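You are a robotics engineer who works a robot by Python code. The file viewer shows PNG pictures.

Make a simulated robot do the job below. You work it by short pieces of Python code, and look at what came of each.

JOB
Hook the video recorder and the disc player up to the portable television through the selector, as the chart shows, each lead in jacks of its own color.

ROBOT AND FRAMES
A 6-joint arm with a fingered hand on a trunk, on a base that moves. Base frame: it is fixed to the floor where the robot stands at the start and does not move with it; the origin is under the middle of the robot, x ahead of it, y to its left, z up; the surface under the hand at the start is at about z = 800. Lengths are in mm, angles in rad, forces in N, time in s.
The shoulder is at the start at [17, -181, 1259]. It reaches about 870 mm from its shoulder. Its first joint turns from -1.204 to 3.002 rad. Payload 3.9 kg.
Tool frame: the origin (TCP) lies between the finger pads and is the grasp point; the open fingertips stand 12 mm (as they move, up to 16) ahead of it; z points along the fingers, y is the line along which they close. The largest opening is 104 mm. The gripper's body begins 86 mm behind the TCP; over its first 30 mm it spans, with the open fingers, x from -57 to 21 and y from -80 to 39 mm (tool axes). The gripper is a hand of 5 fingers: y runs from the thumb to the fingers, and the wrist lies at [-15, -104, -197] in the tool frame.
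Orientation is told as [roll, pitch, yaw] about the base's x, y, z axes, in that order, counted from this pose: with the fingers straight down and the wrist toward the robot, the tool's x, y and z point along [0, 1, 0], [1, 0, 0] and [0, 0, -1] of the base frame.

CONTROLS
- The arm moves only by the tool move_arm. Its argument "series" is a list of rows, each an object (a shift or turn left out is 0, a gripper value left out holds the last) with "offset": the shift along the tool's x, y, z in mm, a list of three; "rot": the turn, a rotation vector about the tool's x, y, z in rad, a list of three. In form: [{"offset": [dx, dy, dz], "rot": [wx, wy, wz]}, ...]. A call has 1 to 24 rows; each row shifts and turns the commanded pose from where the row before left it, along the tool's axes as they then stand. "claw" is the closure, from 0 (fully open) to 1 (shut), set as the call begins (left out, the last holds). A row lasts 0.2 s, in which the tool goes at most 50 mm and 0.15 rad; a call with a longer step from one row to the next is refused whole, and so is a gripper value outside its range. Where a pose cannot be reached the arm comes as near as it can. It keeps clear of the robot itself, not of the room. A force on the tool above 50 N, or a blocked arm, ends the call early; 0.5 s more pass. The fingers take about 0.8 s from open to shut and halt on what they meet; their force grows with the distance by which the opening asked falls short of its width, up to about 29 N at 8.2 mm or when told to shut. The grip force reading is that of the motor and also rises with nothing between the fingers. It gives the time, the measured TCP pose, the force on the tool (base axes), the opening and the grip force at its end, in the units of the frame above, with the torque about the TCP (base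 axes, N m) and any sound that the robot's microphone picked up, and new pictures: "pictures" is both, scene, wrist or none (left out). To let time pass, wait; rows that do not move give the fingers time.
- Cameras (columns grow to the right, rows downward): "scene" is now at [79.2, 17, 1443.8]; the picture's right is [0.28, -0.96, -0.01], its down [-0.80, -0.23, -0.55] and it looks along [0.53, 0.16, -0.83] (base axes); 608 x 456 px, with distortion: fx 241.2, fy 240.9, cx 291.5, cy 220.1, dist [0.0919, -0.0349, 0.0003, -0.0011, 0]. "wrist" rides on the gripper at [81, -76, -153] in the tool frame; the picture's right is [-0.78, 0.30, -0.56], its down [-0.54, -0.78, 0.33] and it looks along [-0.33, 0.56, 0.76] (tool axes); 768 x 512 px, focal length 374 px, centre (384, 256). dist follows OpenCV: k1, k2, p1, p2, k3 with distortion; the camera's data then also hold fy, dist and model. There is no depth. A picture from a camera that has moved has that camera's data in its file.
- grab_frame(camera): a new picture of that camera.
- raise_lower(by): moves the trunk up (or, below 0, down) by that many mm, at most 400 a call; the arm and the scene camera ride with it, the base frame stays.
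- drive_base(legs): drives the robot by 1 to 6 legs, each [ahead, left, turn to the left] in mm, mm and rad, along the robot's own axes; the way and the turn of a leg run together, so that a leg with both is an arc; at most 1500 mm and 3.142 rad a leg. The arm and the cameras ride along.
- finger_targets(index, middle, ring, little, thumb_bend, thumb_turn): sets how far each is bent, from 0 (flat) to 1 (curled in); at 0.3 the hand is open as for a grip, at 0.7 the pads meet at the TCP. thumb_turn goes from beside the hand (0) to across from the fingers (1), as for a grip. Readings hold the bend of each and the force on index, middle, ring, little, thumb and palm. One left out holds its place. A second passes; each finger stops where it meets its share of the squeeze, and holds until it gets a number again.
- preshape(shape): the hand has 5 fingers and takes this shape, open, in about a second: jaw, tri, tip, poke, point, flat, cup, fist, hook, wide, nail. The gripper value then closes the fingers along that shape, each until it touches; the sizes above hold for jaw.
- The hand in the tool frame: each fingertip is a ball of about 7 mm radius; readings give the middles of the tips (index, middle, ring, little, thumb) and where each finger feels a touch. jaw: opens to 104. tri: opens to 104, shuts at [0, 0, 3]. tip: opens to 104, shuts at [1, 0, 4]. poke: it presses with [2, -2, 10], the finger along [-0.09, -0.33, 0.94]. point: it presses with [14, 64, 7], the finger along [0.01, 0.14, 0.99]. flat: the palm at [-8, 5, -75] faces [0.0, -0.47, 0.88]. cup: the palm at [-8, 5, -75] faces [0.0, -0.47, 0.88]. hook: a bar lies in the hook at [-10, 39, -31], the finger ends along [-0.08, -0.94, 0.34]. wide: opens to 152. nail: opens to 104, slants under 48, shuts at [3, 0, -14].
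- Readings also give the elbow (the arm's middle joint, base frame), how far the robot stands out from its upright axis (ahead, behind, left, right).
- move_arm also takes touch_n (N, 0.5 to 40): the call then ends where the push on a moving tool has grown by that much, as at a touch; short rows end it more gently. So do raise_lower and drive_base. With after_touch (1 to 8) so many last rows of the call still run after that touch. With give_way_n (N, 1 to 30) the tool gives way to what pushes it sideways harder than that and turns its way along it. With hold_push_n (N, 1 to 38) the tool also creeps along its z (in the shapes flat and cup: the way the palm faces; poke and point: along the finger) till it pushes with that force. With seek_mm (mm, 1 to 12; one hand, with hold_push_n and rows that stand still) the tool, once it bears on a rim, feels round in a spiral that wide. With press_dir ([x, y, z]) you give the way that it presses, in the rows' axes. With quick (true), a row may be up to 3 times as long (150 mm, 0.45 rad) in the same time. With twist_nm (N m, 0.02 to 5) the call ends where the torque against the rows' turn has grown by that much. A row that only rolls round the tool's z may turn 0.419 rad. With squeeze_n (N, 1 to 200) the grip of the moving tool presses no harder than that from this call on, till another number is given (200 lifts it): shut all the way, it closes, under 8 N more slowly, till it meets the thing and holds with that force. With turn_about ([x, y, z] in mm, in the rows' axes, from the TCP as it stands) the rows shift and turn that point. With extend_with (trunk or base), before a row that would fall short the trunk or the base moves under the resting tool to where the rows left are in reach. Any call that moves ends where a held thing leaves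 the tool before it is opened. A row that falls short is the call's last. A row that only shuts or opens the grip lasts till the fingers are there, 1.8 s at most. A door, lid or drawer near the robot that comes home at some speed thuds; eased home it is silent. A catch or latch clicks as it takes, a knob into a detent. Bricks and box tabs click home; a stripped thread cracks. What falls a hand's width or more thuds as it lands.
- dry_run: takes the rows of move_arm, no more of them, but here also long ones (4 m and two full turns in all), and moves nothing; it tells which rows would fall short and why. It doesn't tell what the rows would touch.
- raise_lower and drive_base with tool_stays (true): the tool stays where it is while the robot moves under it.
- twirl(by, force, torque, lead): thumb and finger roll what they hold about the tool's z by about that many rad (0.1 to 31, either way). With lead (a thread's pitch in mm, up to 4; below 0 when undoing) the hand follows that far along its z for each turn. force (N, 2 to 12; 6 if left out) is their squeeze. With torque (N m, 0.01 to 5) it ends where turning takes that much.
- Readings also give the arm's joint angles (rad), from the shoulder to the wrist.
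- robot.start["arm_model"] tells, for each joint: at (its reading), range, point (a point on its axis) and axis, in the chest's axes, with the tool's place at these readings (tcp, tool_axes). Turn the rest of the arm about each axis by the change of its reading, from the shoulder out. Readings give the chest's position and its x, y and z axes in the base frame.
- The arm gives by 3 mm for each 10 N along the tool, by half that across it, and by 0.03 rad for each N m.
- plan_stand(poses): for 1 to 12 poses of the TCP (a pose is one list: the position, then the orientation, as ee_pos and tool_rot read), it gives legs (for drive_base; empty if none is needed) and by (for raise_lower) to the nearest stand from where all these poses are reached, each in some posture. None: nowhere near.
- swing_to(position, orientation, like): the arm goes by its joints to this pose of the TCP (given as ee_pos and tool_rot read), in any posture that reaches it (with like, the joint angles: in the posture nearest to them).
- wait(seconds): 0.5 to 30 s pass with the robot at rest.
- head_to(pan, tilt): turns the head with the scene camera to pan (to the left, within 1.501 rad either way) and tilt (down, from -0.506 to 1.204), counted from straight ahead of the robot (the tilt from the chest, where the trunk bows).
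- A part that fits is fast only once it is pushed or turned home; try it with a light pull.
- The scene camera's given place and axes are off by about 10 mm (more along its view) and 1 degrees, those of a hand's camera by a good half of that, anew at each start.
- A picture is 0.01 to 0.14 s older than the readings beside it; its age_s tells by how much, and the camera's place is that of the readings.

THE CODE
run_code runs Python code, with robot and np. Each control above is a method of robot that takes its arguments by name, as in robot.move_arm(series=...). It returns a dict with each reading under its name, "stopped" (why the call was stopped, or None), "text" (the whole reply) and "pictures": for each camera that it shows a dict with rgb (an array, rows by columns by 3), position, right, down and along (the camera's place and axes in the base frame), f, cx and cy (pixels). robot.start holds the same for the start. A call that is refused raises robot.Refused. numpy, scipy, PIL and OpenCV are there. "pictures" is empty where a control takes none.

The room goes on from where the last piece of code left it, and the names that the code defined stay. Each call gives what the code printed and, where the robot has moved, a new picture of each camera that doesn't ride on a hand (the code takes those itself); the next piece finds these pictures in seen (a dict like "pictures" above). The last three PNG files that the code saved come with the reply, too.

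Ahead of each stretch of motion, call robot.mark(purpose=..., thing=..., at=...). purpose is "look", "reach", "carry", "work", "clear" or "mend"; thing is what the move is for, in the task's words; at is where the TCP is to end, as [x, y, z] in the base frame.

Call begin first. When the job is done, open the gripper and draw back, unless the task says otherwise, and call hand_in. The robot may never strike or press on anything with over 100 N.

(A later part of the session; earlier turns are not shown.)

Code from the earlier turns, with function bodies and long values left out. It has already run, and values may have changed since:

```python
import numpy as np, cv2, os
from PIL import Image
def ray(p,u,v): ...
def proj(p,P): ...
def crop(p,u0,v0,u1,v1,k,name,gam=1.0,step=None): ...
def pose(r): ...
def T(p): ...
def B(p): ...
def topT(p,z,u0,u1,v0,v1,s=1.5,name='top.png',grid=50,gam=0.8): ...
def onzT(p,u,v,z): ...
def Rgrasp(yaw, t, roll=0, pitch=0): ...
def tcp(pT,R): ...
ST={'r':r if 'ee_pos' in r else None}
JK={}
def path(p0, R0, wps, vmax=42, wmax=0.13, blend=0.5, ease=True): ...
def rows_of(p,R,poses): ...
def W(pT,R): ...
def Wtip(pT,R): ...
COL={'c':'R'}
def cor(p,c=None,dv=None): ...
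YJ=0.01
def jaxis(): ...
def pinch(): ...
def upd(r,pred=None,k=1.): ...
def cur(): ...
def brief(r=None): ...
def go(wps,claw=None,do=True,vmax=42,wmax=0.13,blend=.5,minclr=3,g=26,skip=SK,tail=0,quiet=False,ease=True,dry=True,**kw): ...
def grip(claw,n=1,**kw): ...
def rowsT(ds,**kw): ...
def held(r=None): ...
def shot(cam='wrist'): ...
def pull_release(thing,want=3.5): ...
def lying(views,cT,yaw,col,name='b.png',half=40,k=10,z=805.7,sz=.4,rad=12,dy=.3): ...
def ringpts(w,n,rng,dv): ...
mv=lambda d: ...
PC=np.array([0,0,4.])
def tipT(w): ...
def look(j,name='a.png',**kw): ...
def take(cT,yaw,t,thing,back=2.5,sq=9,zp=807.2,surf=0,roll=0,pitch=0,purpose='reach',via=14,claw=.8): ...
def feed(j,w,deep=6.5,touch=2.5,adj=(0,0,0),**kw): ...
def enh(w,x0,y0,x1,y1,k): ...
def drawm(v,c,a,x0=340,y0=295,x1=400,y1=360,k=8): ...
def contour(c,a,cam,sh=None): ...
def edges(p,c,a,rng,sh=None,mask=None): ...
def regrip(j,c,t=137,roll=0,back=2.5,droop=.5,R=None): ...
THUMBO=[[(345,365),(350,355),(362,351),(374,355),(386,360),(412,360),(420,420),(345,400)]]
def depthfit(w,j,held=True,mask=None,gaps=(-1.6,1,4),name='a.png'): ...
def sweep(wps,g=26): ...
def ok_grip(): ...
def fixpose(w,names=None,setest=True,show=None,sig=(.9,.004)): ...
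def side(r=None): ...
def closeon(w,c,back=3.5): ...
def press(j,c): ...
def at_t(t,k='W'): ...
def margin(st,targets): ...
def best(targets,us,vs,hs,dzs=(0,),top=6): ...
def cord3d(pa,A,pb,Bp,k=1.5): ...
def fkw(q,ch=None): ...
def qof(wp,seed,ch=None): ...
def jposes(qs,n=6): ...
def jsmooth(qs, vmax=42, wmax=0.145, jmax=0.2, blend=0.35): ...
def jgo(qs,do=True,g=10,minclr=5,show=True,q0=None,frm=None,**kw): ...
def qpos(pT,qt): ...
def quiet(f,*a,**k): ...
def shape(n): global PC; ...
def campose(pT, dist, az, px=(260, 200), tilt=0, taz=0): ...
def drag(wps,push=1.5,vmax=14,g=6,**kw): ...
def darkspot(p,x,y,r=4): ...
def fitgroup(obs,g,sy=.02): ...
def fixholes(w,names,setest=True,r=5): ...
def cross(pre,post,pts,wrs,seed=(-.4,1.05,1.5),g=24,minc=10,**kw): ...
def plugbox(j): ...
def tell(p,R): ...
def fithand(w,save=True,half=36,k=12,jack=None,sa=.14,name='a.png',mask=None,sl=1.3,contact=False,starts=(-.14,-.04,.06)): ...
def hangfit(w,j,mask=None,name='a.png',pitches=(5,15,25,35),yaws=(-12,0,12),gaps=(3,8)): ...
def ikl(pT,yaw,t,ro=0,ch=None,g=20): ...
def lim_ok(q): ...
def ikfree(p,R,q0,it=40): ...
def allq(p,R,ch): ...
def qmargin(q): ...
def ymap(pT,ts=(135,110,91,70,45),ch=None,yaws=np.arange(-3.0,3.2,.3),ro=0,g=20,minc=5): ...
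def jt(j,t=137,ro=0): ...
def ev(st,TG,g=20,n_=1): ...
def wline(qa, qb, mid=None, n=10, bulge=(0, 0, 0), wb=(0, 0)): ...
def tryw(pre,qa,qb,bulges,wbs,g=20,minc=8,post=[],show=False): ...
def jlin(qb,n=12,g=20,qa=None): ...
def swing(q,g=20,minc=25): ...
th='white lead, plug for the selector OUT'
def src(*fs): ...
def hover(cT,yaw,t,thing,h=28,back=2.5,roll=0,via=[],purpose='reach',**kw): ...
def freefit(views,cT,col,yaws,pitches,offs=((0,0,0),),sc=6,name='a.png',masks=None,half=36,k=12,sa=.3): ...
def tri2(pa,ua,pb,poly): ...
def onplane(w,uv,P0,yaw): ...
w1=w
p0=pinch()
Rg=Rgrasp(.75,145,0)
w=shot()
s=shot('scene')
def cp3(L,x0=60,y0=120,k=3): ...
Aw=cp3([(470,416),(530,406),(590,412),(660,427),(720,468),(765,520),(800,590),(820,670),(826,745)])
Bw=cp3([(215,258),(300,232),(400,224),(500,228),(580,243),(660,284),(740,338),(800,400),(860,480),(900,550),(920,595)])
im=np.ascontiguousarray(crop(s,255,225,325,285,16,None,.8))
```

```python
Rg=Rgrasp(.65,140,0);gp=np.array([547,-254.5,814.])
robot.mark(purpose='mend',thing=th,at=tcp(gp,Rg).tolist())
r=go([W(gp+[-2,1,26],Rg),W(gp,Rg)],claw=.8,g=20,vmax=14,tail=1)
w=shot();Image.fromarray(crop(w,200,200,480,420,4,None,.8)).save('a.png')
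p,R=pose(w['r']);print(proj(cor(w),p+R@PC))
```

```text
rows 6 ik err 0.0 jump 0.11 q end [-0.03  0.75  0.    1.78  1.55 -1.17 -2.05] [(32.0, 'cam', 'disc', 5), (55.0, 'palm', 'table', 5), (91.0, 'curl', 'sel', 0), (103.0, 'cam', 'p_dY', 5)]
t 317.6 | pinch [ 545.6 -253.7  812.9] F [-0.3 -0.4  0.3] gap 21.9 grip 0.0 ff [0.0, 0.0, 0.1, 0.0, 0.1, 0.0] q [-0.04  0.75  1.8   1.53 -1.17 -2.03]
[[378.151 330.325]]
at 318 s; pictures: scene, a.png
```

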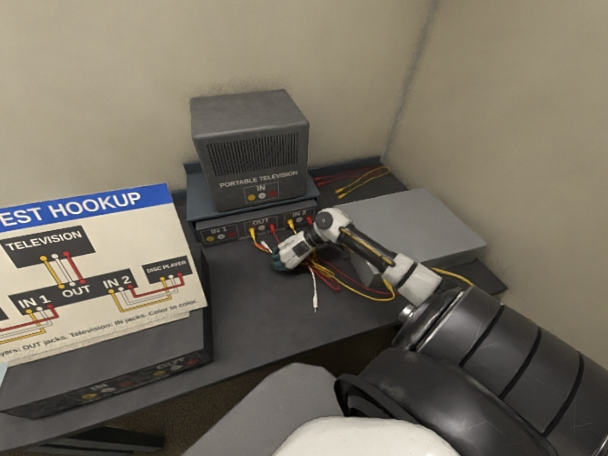

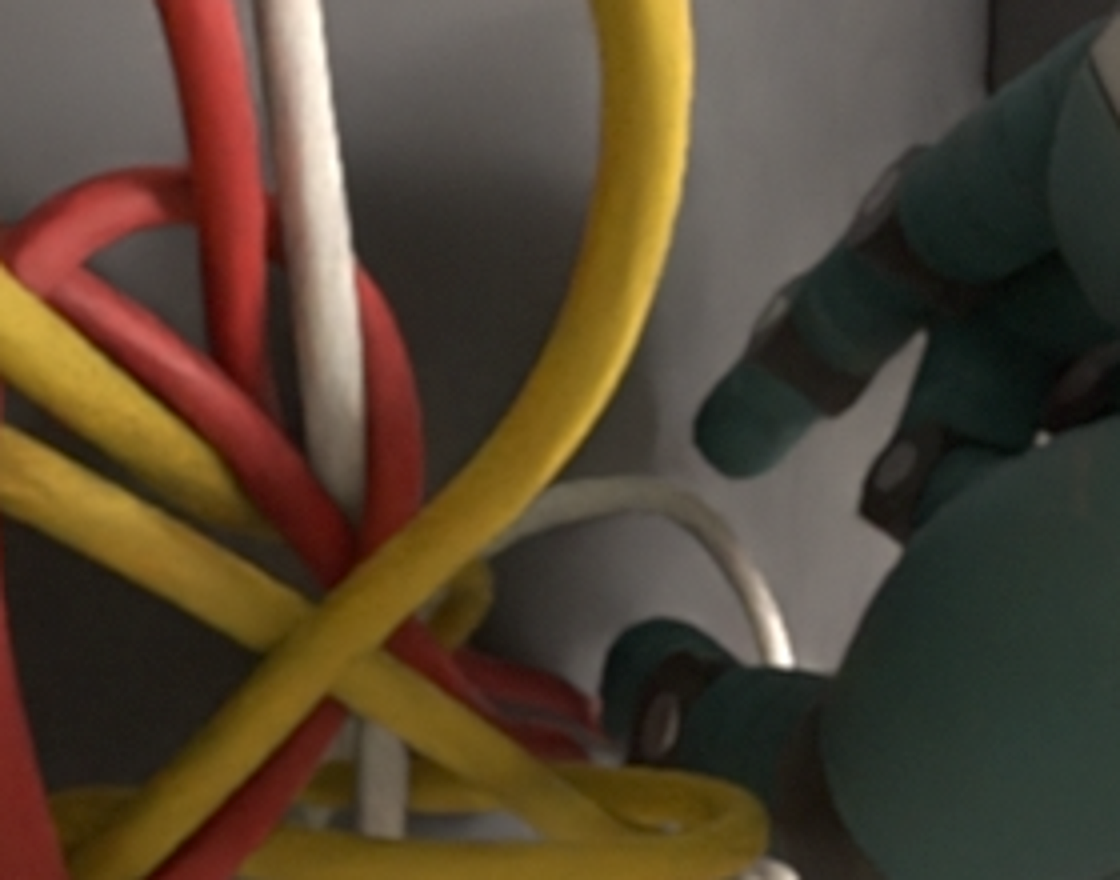

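```python
ST['est']=pose(ST['r'])
r=rowsT([[0,0,-3],[0,0,0],[0,0,0]],claw=1.0,squeeze_n=12)
w=shot();Image.fromarray(crop(w,300,260,440,400,6,None,.7)).save('a.png')
```

```text
t 318.8 | pinch [ 545.7 -254.2  811.2] F [ 0.5  0.2 -0.2] gap 0.0 grip 0.1 ff [0.0, 0.1, 0.0, 0.0, 0.0, 0.0] q [-0.04  0.74  1.8   1.52 -1.18 -2.03]
at 319 s; pictures: scene, a.png
```

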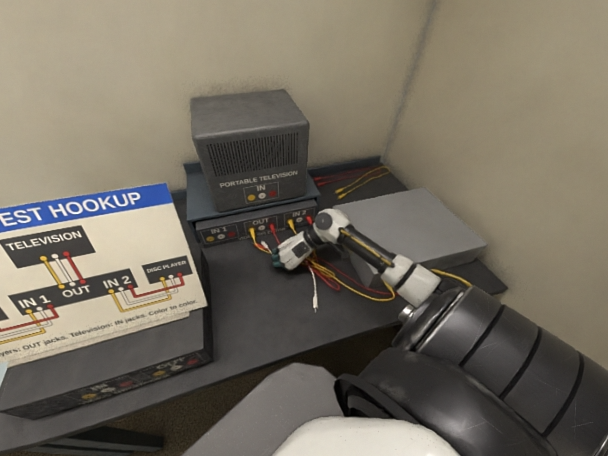

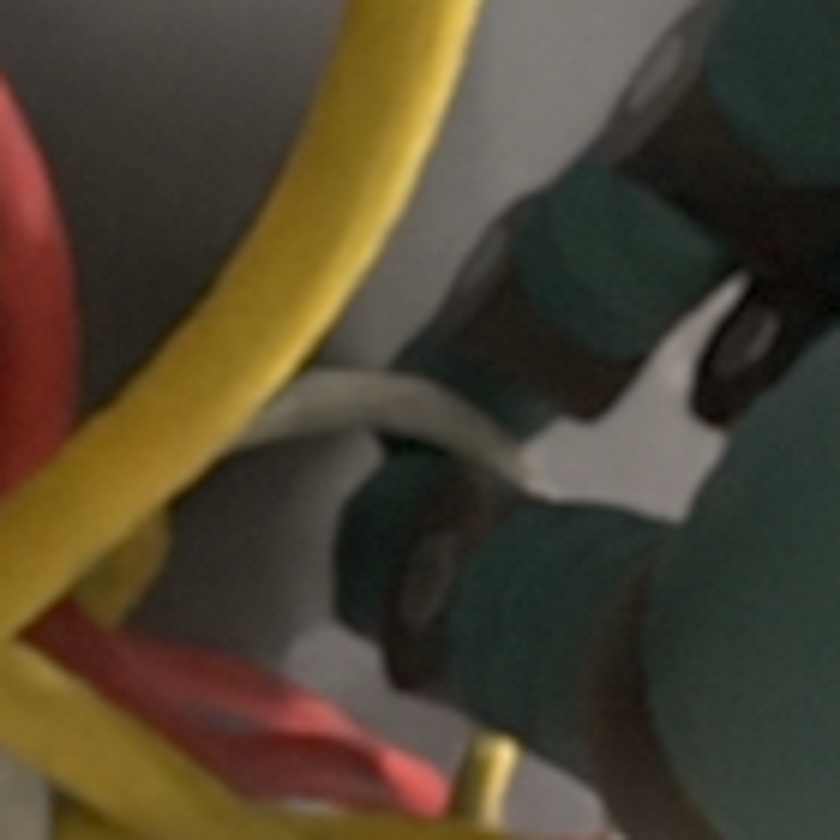

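```python
wps=[W(np.array([549,-248,838.]),Rgrasp(.7,140)),W(np.array([550,-210,862.]),Rgrasp(.85,140)),W(np.array([550,-160,856.]),Rgrasp(1.05,140))]
robot.mark(purpose='mend',thing=th+', draw slack',at=wps[-1][0].tolist())
r=go(wps,g=4,vmax=14,tail=1)
w=shot();Image.fromarray(w['rgb']).save('b.png');Image.fromarray(crop(w,300,260,440,400,6,None,.7)).save('a.png')
```

```text
rows 11 ik err 0.0 jump 0.07 q end [ 0.32  0.45  0.    1.65  1.39 -1.72 -2.17] [(34.0, 'cam', 'disc', 0), (58.0, 'palm', 'table', 0), (67.0, 'wrist', 'tv', 10), (105.0, 'cam', 'p_dY', 0)]
t 322.1 | pinch [ 551.8 -161.6  856.8] F [-0.1 -1.3 -1.2] gap 0.0 grip 12.5 ff [0.0, 0.1, 0.0, 0.1, 0.1, 0.1] q [ 0.32  0.46  1.66  1.39 -1.72 -2.15]
at 322 s; pictures: scene, b.png, a.png
```

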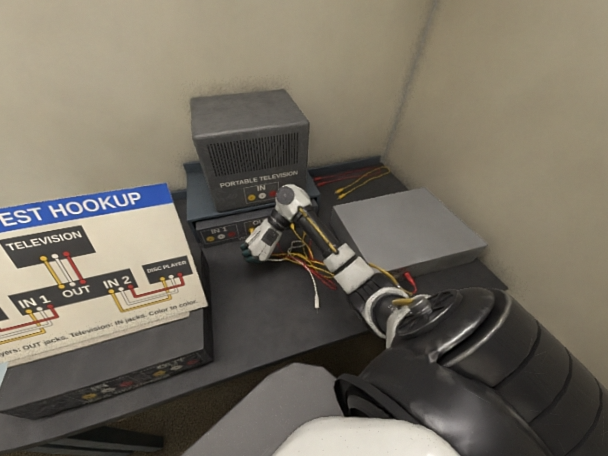

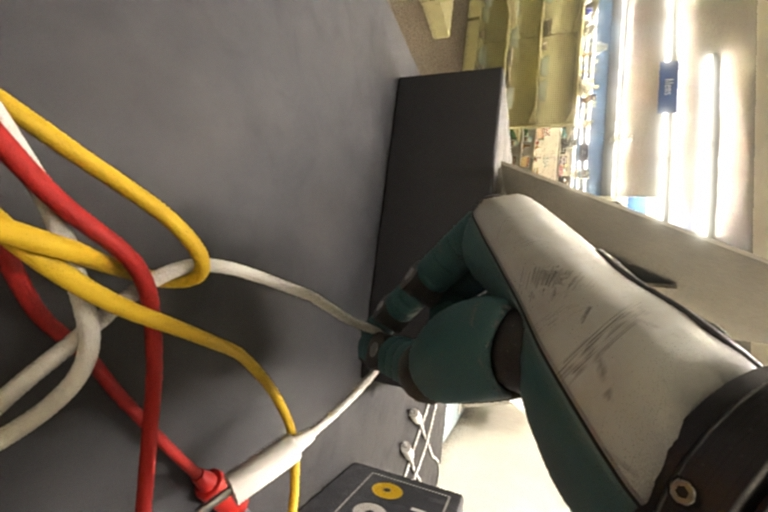

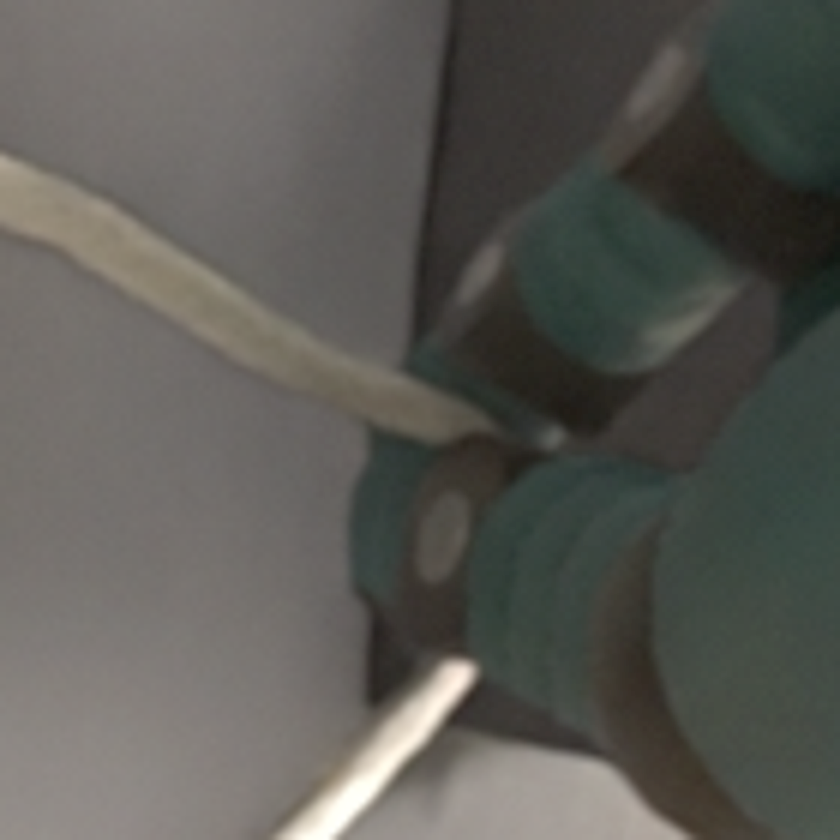

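```python
wps=[W(np.array([515,-160,862.]),Rgrasp(.7,140)),W(np.array([478,-172,842.]),Rgrasp(.35,140)),W(np.array([468,-178,814.]),Rgrasp(.25,140))]
robot.mark(purpose='mend',thing=th,at=wps[-1][0].tolist())
r=go(wps,g=4,vmax=18,tail=1)
w=shot();Image.fromarray(w['rgb']).save('b.png');s=shot('scene');topT(s,806,380,680,-400,-60,s=2.5,name='a.png')
```

```text
rows 9 ik err 0.0 jump 0.15 q end [-0.29  0.28  0.    2.2   0.76 -1.08 -1.55] [(55.0, 'palm', 'table', 8), (84.0, 'wrist', 'tv', 0), (86.0, 'elbow', 'disc', 1), (88.0, 'palm', 'chart', 5)]
t 325.1 | pinch [ 467.8 -177.1  814.4] F [-0.3 -0.8  0.2] gap 0.0 grip 12.7 ff [0.1, 0.0, 0.1, 0.1, 0.0, 0.0] q [-0.28  0.26  2.21  0.75 -1.1  -1.55]
at 325 s; pictures: scene, b.png, a.png
```

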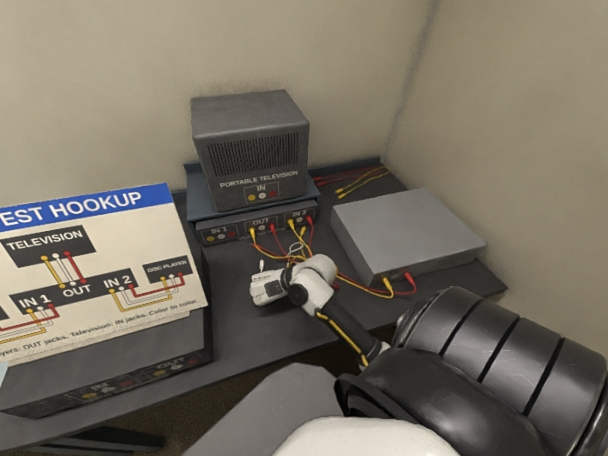

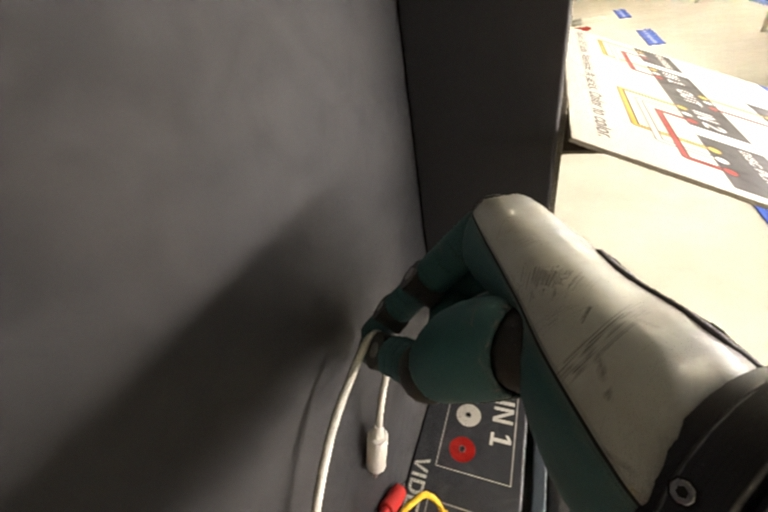

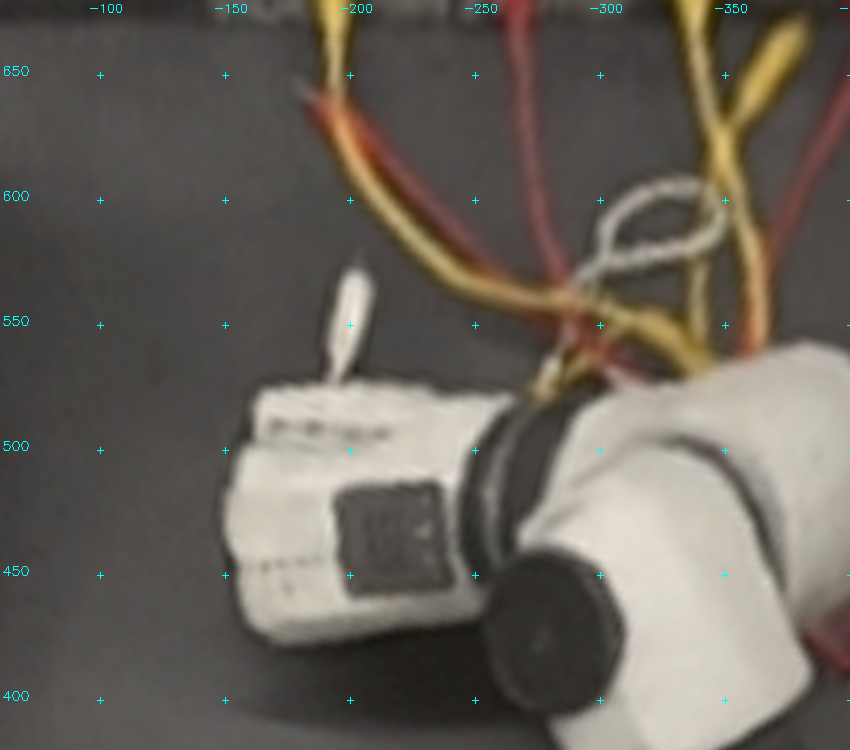

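```python
cW,yW=lying([w],[555,-200,806],-.2,'W',name=None,rad=14,sz=1.5)
grip(.8)
p0=pinch()
r=hover(cW,yW,138,th,via=[W(p0+[2,0,30],Rgrasp(.22,140))],purpose='mend')
w=shot();cW,yW=lying([w],cW,yW,'W',name='a.png',rad=10,dy=.3);Image.fromarray(w['rgb']).save('b.png')
```

```text
lying [ 551.7 -198.8  807.1] yaw -0.22 pitch -0.128 n [49]
t 326.3 | pinch [ 468.1 -177.2  814.5] F [-0.4  0.2  0.4] gap 22.7 grip 0.0 ff [0.0, 0.0, 0.0, 0.0, 0.0, 0.0] q [-0.28  0.26  2.21  0.75 -1.1  -1.55]
rows 6 ik err 0.0 jump 0.12 q end [-0.13  0.08  0.    2.08  0.26 -1.   -1.18] [(74.0, 'cam', 'table', 5), (89.0, 'palm', 'chart', 0), (93.0, 'curl', 'rec', 0), (114.0, 'curl', 'sel', 5)]
t 328.0 | pinch [ 551.  -197.7  836.2] F [0.3 0.4 0.4] gap 22.8 grip 0.1 ff [0.1, 0.0, 0.0, 0.1, 0.1, 0.0] q [-0.12  0.06  2.08  0.25 -1.02 -1.2 ]
lying [ 547.3 -197.1  805.7] yaw -0.052 pitch 0.002 n [50]
at 328 s; pictures: scene, a.png, b.png
```

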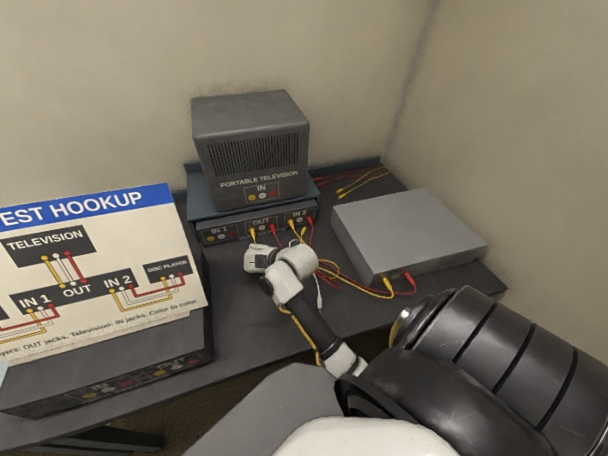

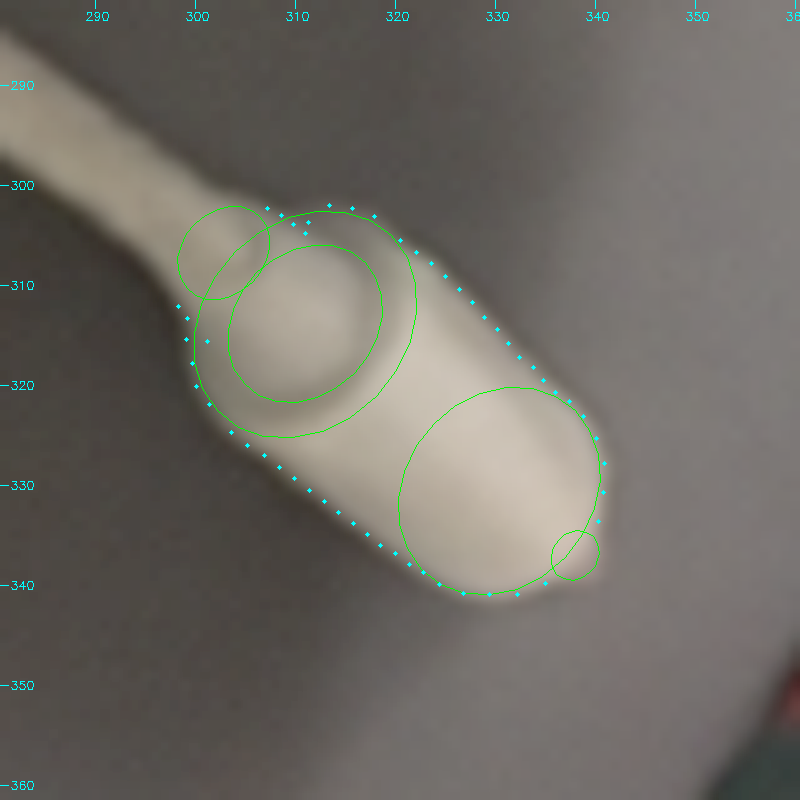

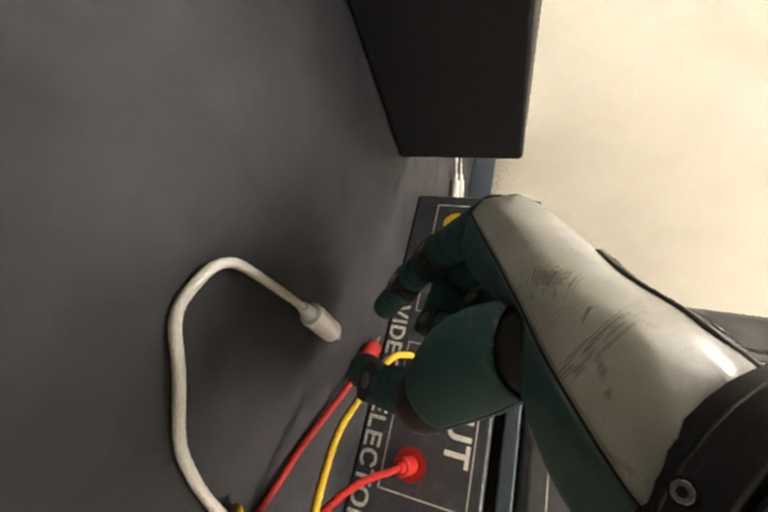

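```python
r=take(cW,yW,137,th,purpose='mend');assert ok_grip()
Rj=Rgrasp(YJ,139,0);tgt=Wtip(JK['oW']-16*jaxis(),Rj)
robot.mark(purpose='carry',thing=th,at=tgt[0].tolist())
p0=pinch()
r=go([W(p0+[10,-6,40],Rgrasp(yW,138)),(tgt[0]+B([-22,3,5]),Rj),tgt],g=11,vmax=26,wmax=.11,tail=1)
w=look('oW',sl=2);Image.fromarray(w['rgb']).save('b.png')
```

```text
t 329.6 | pinch [ 543.9 -195.8  807.7] F [-0.4 -0.1  1.3] gap 20.9 grip 3.1 ff [1.6, 0.0, 0.1, 0.0, 0.9, 0.0] q [-0.16  0.18  2.03  0.48 -0.94 -1.37]
   >> touch: [[3.8, 11.6, 8.8], -, -, -, [3.2, -12.1, 8.0]]
t 330.7 | pinch [ 543.3 -196.8  807.5] F [0.8 0.9 4.5] gap 16.7 grip 8.8 ff [8.9, 0.0, 0.0, 0.0, 5.1, 0.0] q [-0.16  0.18  2.04  0.49 -0.93 -1.37]
   >> touch: [[3.4, 8.2, 6.2], -, -, -, [0.3, -5.5, 4.0]]
hand [ 0.6 -0.6  8.3] [-0.73  0.    0.68] (3.5, 2.5)
rows 7 ik err 0.0 jump 0.09 q end [ 0.08  0.43  0.    1.85  0.78 -1.01 -1.35] [(35.0, 'curl', 'sel', 6), (53.0, 'cam', 'table', 0), (62.0, 'curl', 'shelf', 6), (65.0, 'curl', 'tv', 6)]
t 333.2 | pinch [ 629.  -225.9  844.5] F [ 0.3 -0.1  0.5] gap 12.1 grip 3.9 ff [2.2, 0.0, 0.1, 0.0, 2.2, 0.0] q [ 0.07  0.43  1.87  0.76 -1.01 -1.34]
   >> touch: [[1.9, 7.4, 3.9], -, -, -, [1.0, -5.2, 4.0]]
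fixpose {'i1Y': 28, 'i1W': 22, 'i1R': 7, 'oY': 11, 'oR': 14} med 0.75 tcp shift [-0.4  1.4 -0.2] vs est [-1.   1.5 -1. ]
   starts [(np.float64(19.1), [-17.2, -1.1, 1.3]), (np.float64(27.6), [-14.0, -0.5, 0.4]), (np.float64(27.0), [-14.0, -0.3, 0.3])]
in hand c [-2.8 -0.8 10.3] a [-0.776 -0.087  0.625] out,ahead (3.1, 6.2) | yaw,pitch [-4.2  2.3] n [16, 4, 2, 6, 4] ('tip-jack', array([-14. ,  -0.5,   0.4]))
at 333 s; pictures: scene, a.png, b.png
```

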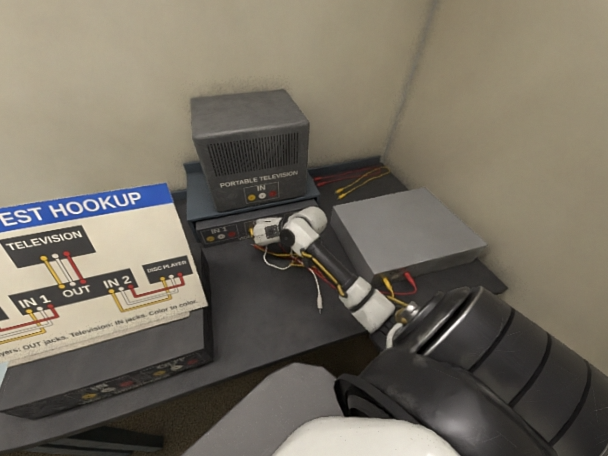

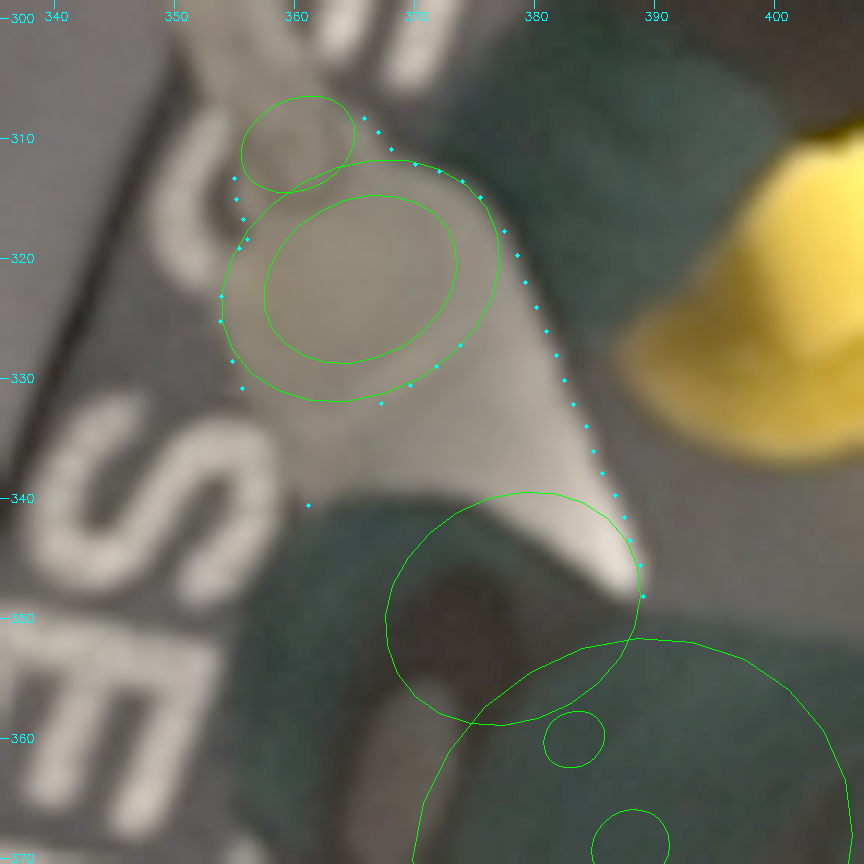

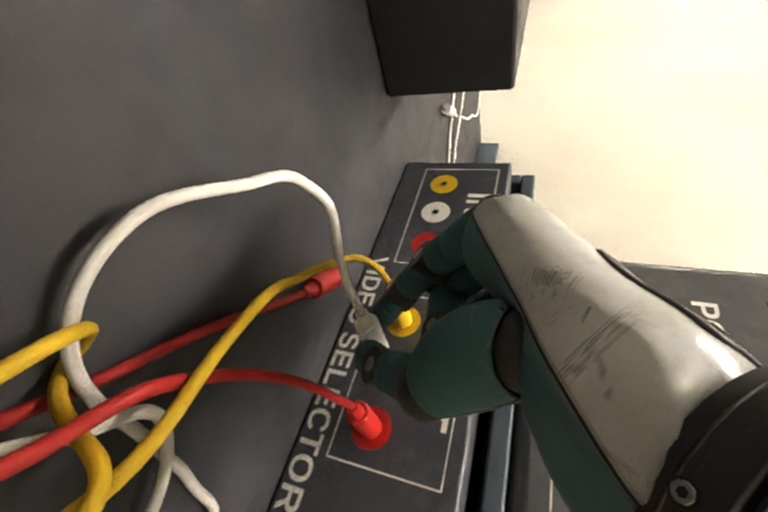

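```python
r=feed('oW',w,adj=(0,.5,-.5),deep=9,touch=3)
if not r['stopped']: r=rowsT([[2,0,-.3],[2,0,-.3]])
w=shot();fixpose(w);c,a=depthfit(w,'oW',held=ok_grip(),gaps=(3,6,9));Image.fromarray(w['rgb']).save('b.png')
```

```text
t 335.4 | pinch [ 652.4 -226.2  845.6] F [-1.3  0.1 -0.2] gap 11.5 grip 6.5 ff [2.2, 0.1, 0.0, 0.0, 2.0, 0.0] q [ 0.14  0.42  1.79  0.78 -1.02 -1.39]
   >> touch: [[2.2, 6.1, 5.2], -, -, -, [2.2, -4.2, 4.4]]
t 336.3 | pinch [ 654.9 -226.3  844.4] F [-2.9  0.1  2.2] gap 9.1 grip 5.3 ff [3.2, 0.0, 0.0, 0.0, 2.8, 0.0] q [ 0.16  0.42  1.77  0.79 -1.02 -1.4 ]
   >> touch: [[3.6, 5.1, 6.2], -, -, -, [1.6, -3.7, 6.1]]
fixpose {'i1Y': 28, 'i1W': 28, 'i1R': 26, 'oW': 4, 'oR': 10} med 0.51 tcp shift [-0.2  0.5 -0.2] vs est [-1.  -1.7  1.1]
oW gap 8.5 yaw,pitch [-3.  12.3] centre [ 652.3 -225.6  837. ] pinch [ 654.8 -225.7  844.2] out,ahead (6.5, -3.9) y 0.2 n 40 rear px [347.8 313.7]
at 336 s; pictures: scene, a.png, b.png
```

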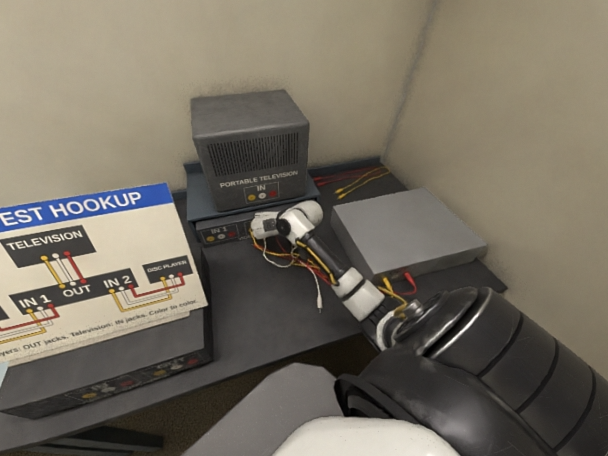

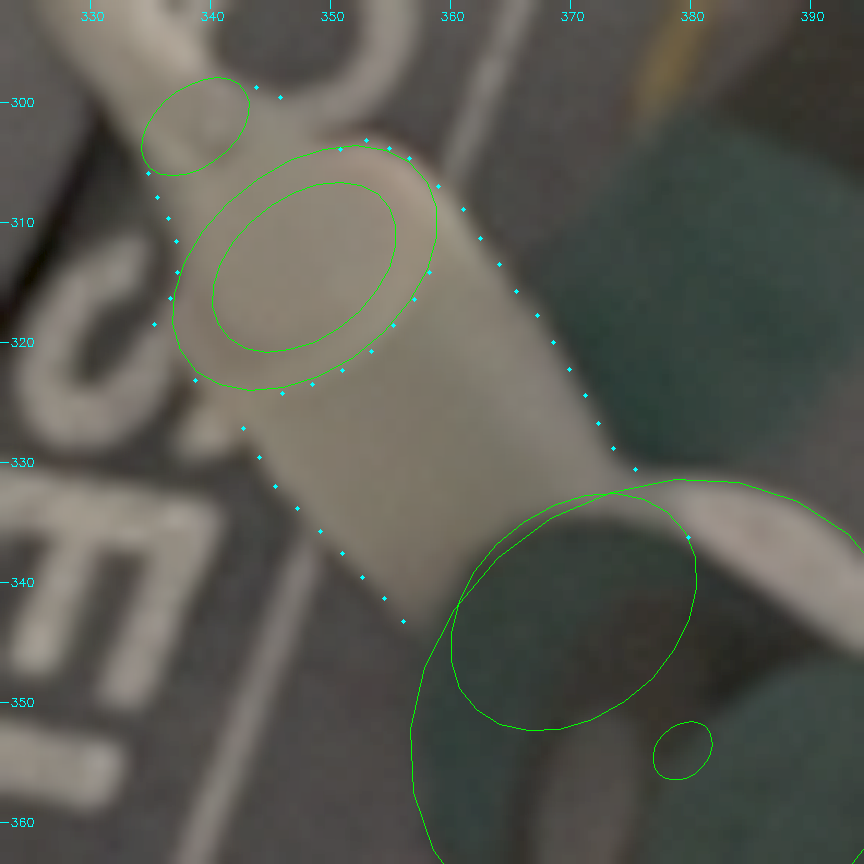

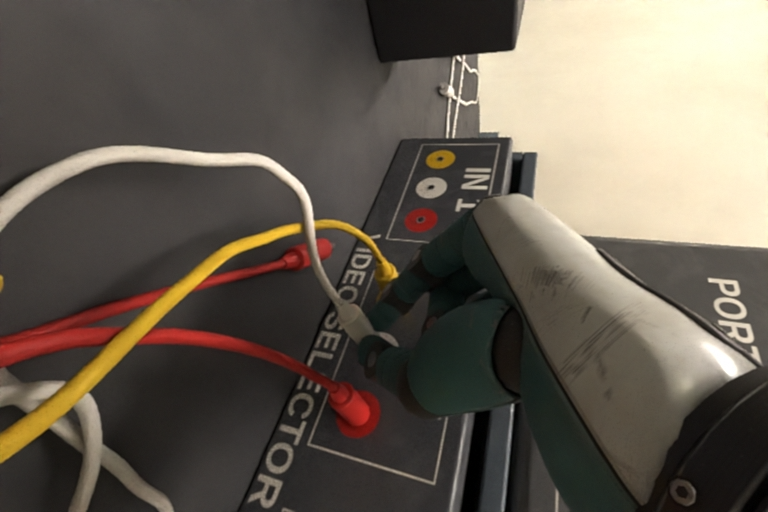

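```python
def rehang(j,c,a,t=137,roll=0,back=2.5,names=None,yaw=None):
    R=Rgrasp(YJ if yaw is None else yaw,t,roll);gp=T(c)-back*T(a)-[0,0,.3]
    p0,R0=cur();ps=[(p0,R0)]+path(p0,R0,[W(gp,R)],vmax=4,wmax=.05,ease=False)
    r=robot.move_arm(series=rows_of(p0,R0,ps),claw=.81);upd(r,W(gp,R),.2);brief()
    w=shot();fixpose(w,names=names);COL['ring']=True;aT=T(a);pt=np.degrees(np.arcsin(aT[2]));yw=np.degrees(np.arctan2(aT[1],aT[0])-YJ);g_=np.linalg.norm(JK[j]-T(c))-14
    return (w,)+hangfit(w,j,pitches=(pt,pt+6),yaws=(yw,),gaps=(g_,g_+2))
def level(j,w,c,a,back=2.5,names=None,more=4):
    closeon(w,c-B([0,0,back*T(a)[2]+.4]),back=back)
    cT=T(c);J=JK[j];ja=jaxis();s_=np.linalg.norm(J-cT);m=(J-(s_-1.5)*ja)-cT+[0,0,.5];n=max(1,int(np.ceil(np.linalg.norm(m)/2.5)))
    r=rowsT([m/n]*n+[ja*more/2]*2,touch_n=4)
    w=shot();fixpose(w,names=names);return (w,)+depthfit(w,j,held=held(),gaps=(3,6,9))
robot.mark(purpose='work',thing=th+', firmer grip',at=cur()[0].tolist())
w,c,a=rehang('oW',c,a)
```

```text
t 338.3 | pinch [ 650.  -227.5  837.1] F [-0.6  0.1  0.8] gap 21.6 grip 0.1 ff [1.0, 0.0, 0.0, 0.0, 0.7, 0.0] q [ 0.12  0.41  1.78  0.78 -0.97 -1.42]
   >> touch: [[0.4, 31.6, -16.3], -, -, -, [-1.0, -27.3, -1.9]]
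fixpose {'i1Y': 28, 'i1W': 28, 'i1R': 16, 'oY': 9, 'oW': 6, 'oR': 11} med 0.74 tcp shift [-0.1  1.1  0.4] vs est [-0.1 -0.5  1.1]
46.5 gap 9.1 yaw,pitch [-2.5  6.6] [ 651.3 -225.5  839.1]
45.6 gap 9.4 yaw,pitch [-2.6  6.6] [ 651.  -225.6  839.2]
13.1 gap 6.8 yaw,pitch [-6.1 23.2] [ 654.9 -224.   834.6]
11.3 gap 6.7 yaw,pitch [-5.8 22.6] [ 655.  -224.   834.7]
at 338 s; pictures: scene, a.png
```

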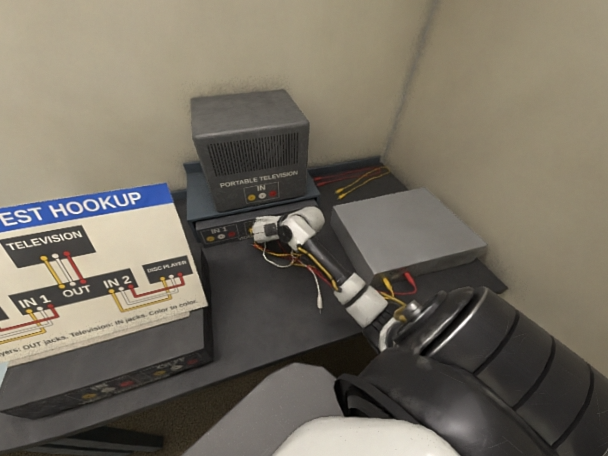

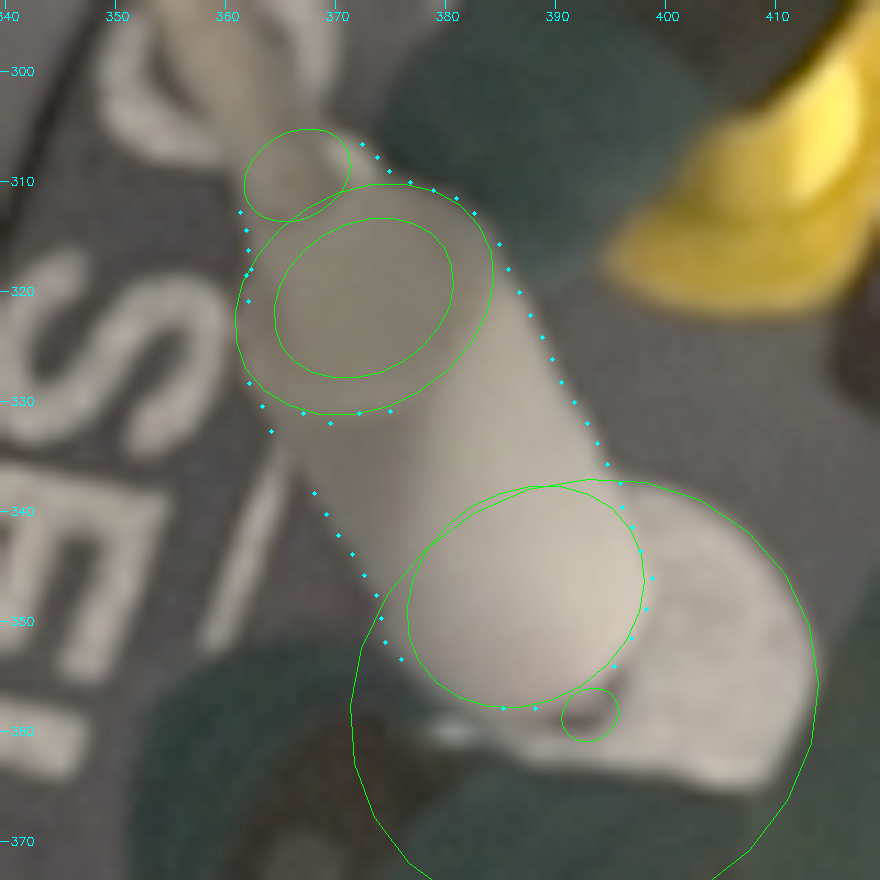

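```python
w,c,a=level('oW',w,c,a,back=3.2)
```

```text
t 339.0 | pinch [ 648.1 -224.7  837.9] F [-0.3  0.2  0.8] gap 20.2 grip 0.1 ff [0.0, 0.1, 0.1, 0.0, 0.0, 0.0] q [ 0.11  0.4   1.8   0.77 -0.98 -1.41]
t 340.6 | pinch [ 648.5 -224.6  837.9] F [ 0.5 -0.9 -0.1] gap 7.4 grip 8.8 ff [8.0, 0.0, 0.1, 0.0, 8.6, 0.1] q [ 0.11  0.4   1.79  0.77 -0.98 -1.41]
   >> touch: [[1.2, 7.5, 3.2], -, -, -, [-0.2, -6.4, 2.6]]
t 342.2 | pinch [ 650.9 -225.3  841.5] F [ 0.9  0.6 -0.5] gap 7.9 grip 9.1 ff [8.5, 0.0, 0.0, 0.1, 8.4, 0.1] q [ 0.12  0.41  1.79  0.77 -0.98 -1.41]
   >> touch: [[1.0, 7.2, 3.1], -, -, -, [-0.2, -5.7, 2.1]]
   >> stopped in row 4: the force on the tool changed by as much as was asked; the commanded pose now lies on the row's line, as far along as the tool got
fixpose {'i1Y': 28, 'i1W': 28, 'i1R': 18, 'oY': 6, 'oW': 4, 'oR': 11} med 0.73 tcp shift [-0.6  0.9  0.3] vs est [-0.6  0.9  0.3]
oW gap 5.5 yaw,pitch [-3.5 -0.5] centre [ 654.8 -225.2  842.4] pinch [ 650.3 -224.4  841.8] out,ahead (-0.7, 4.5) y -0.8 n 32 rear px [374.  322.9]
at 342 s; pictures: scene, a.png
```

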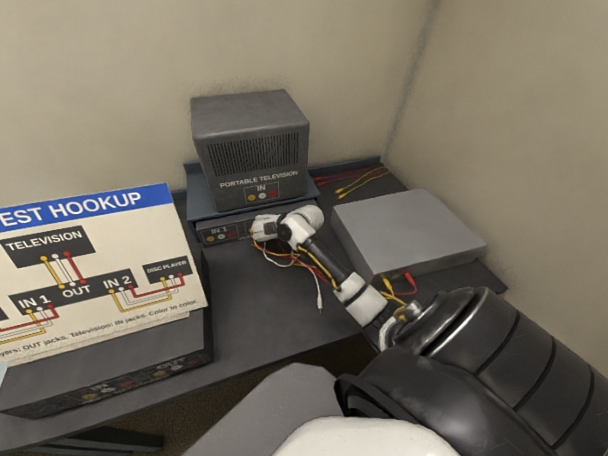

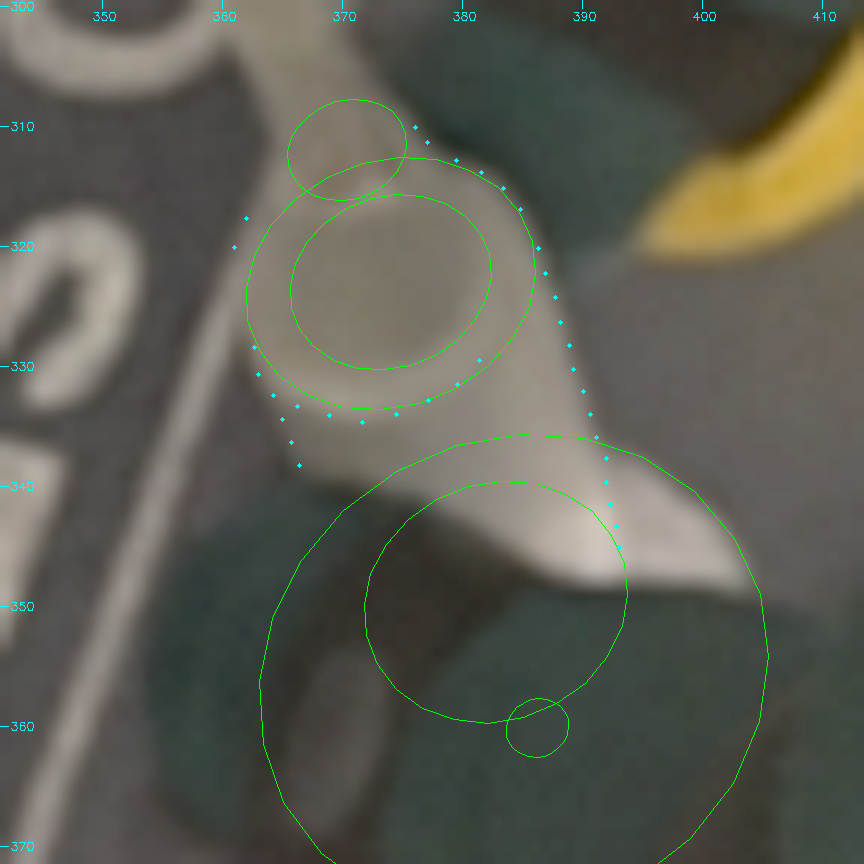

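```python
robot.mark(purpose='work',thing=th+', press home',at=(cur()[0]+B(8*jaxis())).tolist())
ok=press('oW',c)
w=shot();fixpose(w);c,a=depthfit(w,'oW',held=held());Image.fromarray(w['rgb']).save('b.png')
```

```text
t 343.2 | pinch [ 655.7 -226.6  840.3] F [-8.6  0.6 -0.3] gap 7.5 grip 12.8 ff [12.5, 0.1, 0.1, 0.0, 12.8, 0.0] q [ 0.14  0.41  1.76  0.78 -0.99 -1.42]
   >> touch: [[1.7, 7.8, 4.2], -, -, -, [0.9, -4.6, 2.3]]
t 343.9 | pinch [ 659.2 -226.4  841.7] F [-12.6  -1.   -0.1] gap 7.5 grip 12.6 ff [12.8, 0.0, 0.0, 0.0, 13.6, 0.1] q [ 0.15  0.41  1.75  0.79 -0.99 -1.43]
   >> touch: [[1.9, 7.4, 3.6], -, -, -, [1.5, -5.1, 2.2]]
t 344.7 | pinch [ 662.1 -225.6  840.8] F [-9.4 -0.6  0. ] gap 7.6 grip 12.4 ff [13.0, 0.0, 0.1, 0.0, 13.3, 0.1] q [ 0.16  0.41  1.74  0.79 -0.99 -1.43]
   >> touch: [[1.6, 6.9, 4.0], -, -, -, [1.9, -4.6, 2.0]]
   >> heard: snap
SNAP 9.4
fixpose {'i1Y': 28, 'i1W': 28, 'i1R': 28, 'oW': 5, 'oR': 11} med 0.74 tcp shift [-0.   0.4 -0.1] vs est [-3.6 -0.  -0.2]
oW gap -2.5 yaw,pitch [-6.5  4.2] centre [ 662.8 -225.2  841.1] pinch [ 662.1 -225.2  840.6] out,ahead (-0.4, 0.8) y 0.0 n 32 rear px [370.5 318.4]
at 345 s; pictures: scene, a.png, b.png
```

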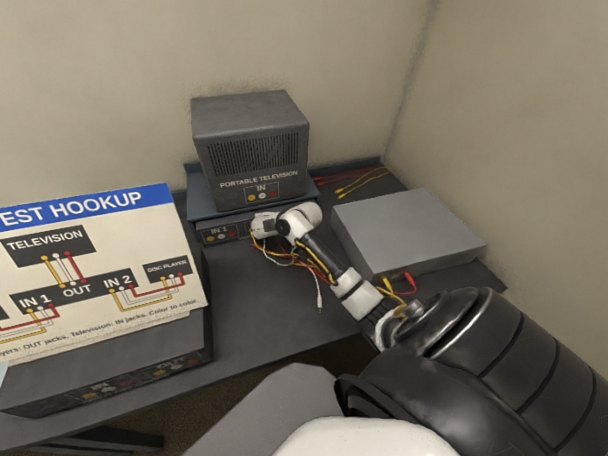

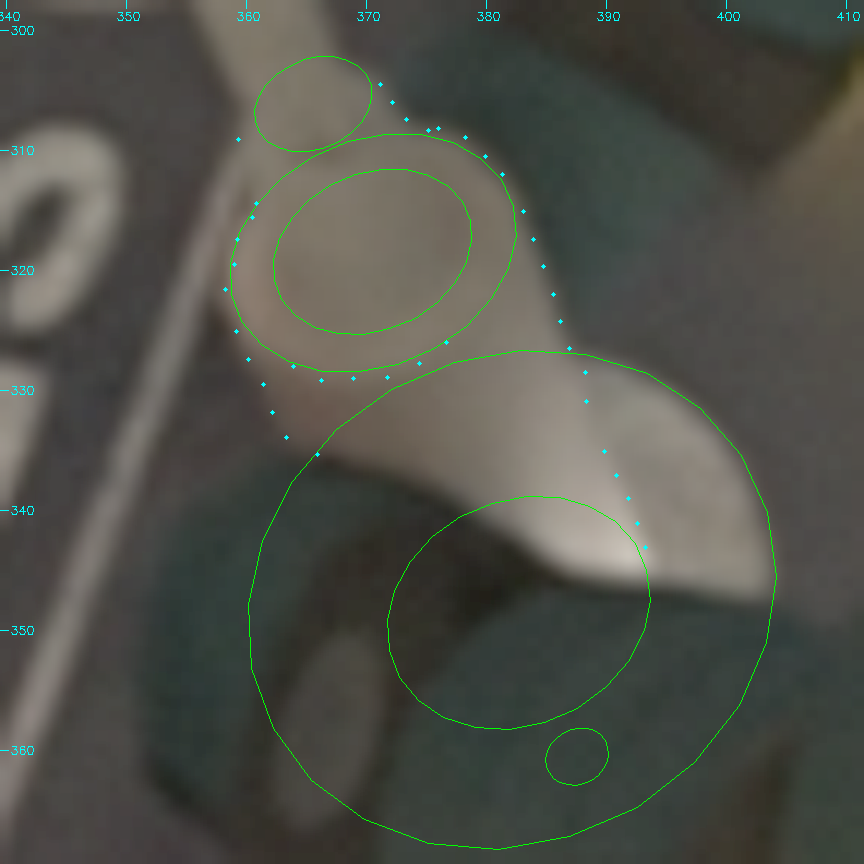

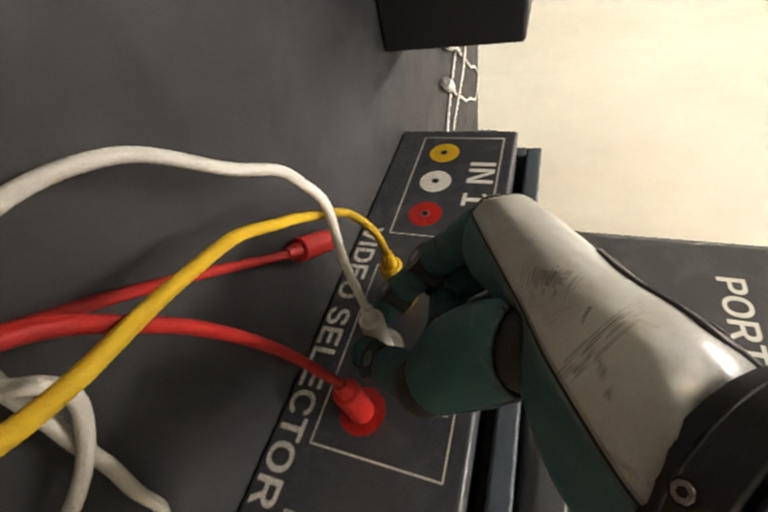

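```python
pull_release(th);plugbox('oW');plugbox('oY');plugbox('oR');plugbox('i2Y');plugbox('i2R')
p0=pinch();wps=[W(p0+[-22,0,34],Rgrasp(YJ,139)),W(np.array([560,-275,905.]),Rgrasp(.05,142))]
th='red lead, plug for the television'
robot.mark(purpose='clear',thing='white lead at the selector OUT',at=wps[-1][0].tolist())
r=go(wps,g=20,minclr=-3)
wa=shot();fixpose(wa);s=shot('scene');Image.fromarray(crop(wa,0,100,480,512,2.8,None,.8)).save('a.png')
```

```text
t 345.6 | pinch [ 659.8 -225.8  840.6] F [ 3.7 -0.7  0.6] gap 7.2 grip 12.6 ff [10.9, 0.0, 0.0, 0.0, 11.6, 0.0] q [ 0.14  0.41  1.76  0.78 -0.98 -1.42]
   >> touch: [[0.9, 7.1, 3.1], -, -, -, [-0.2, -4.2, 2.6]]
PULL 3.7
t 347.0 | pinch [ 655.9 -225.8  841. ] F [-0.2  0.   1.5] gap 20.9 grip 0.1 ff [2.4, 0.0, 0.1, 0.0, 0.8, 0.0] q [ 0.14  0.41  1.77  0.78 -0.98 -1.42]
   >> touch: [[1.8, 32.5, -10.5], -, -, -, [3.1, -28.6, -3.9]]
rows 5 ik err 0.0 jump 0.17 q end [-0.27  0.97  0.    2.2   0.95 -0.76 -0.96] [(12.0, 'idx', 'p_oY', 0), (16.0, 'thb', 'p_oR', 0), (18.0, 'idx', 'p_oW', 0), (98.0, 'thb', 'p_i2Y', 3)]
t 349.3 | pinch [ 558.4 -276.   905.3] F [ 1.4  0.2 -0.4] gap 21.6 grip 0.1 ff [0.0, 0.0, 0.1, 0.1, 0.0, 0.0] q [-0.26  0.94  2.21  0.93 -0.8  -0.96]
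fixpose {'i1Y': 28, 'i1W': 28, 'i1R': 16, 'oY': 8, 'oW': 3, 'oR': 9, 'i2Y': 18, 'tvW': 10, 'tvR': 28} med 0.5 tcp shift [-0.2  1.2 -0.5] vs est [-0.6  1.  -0.4]
at 349 s; pictures: scene, a.png
```

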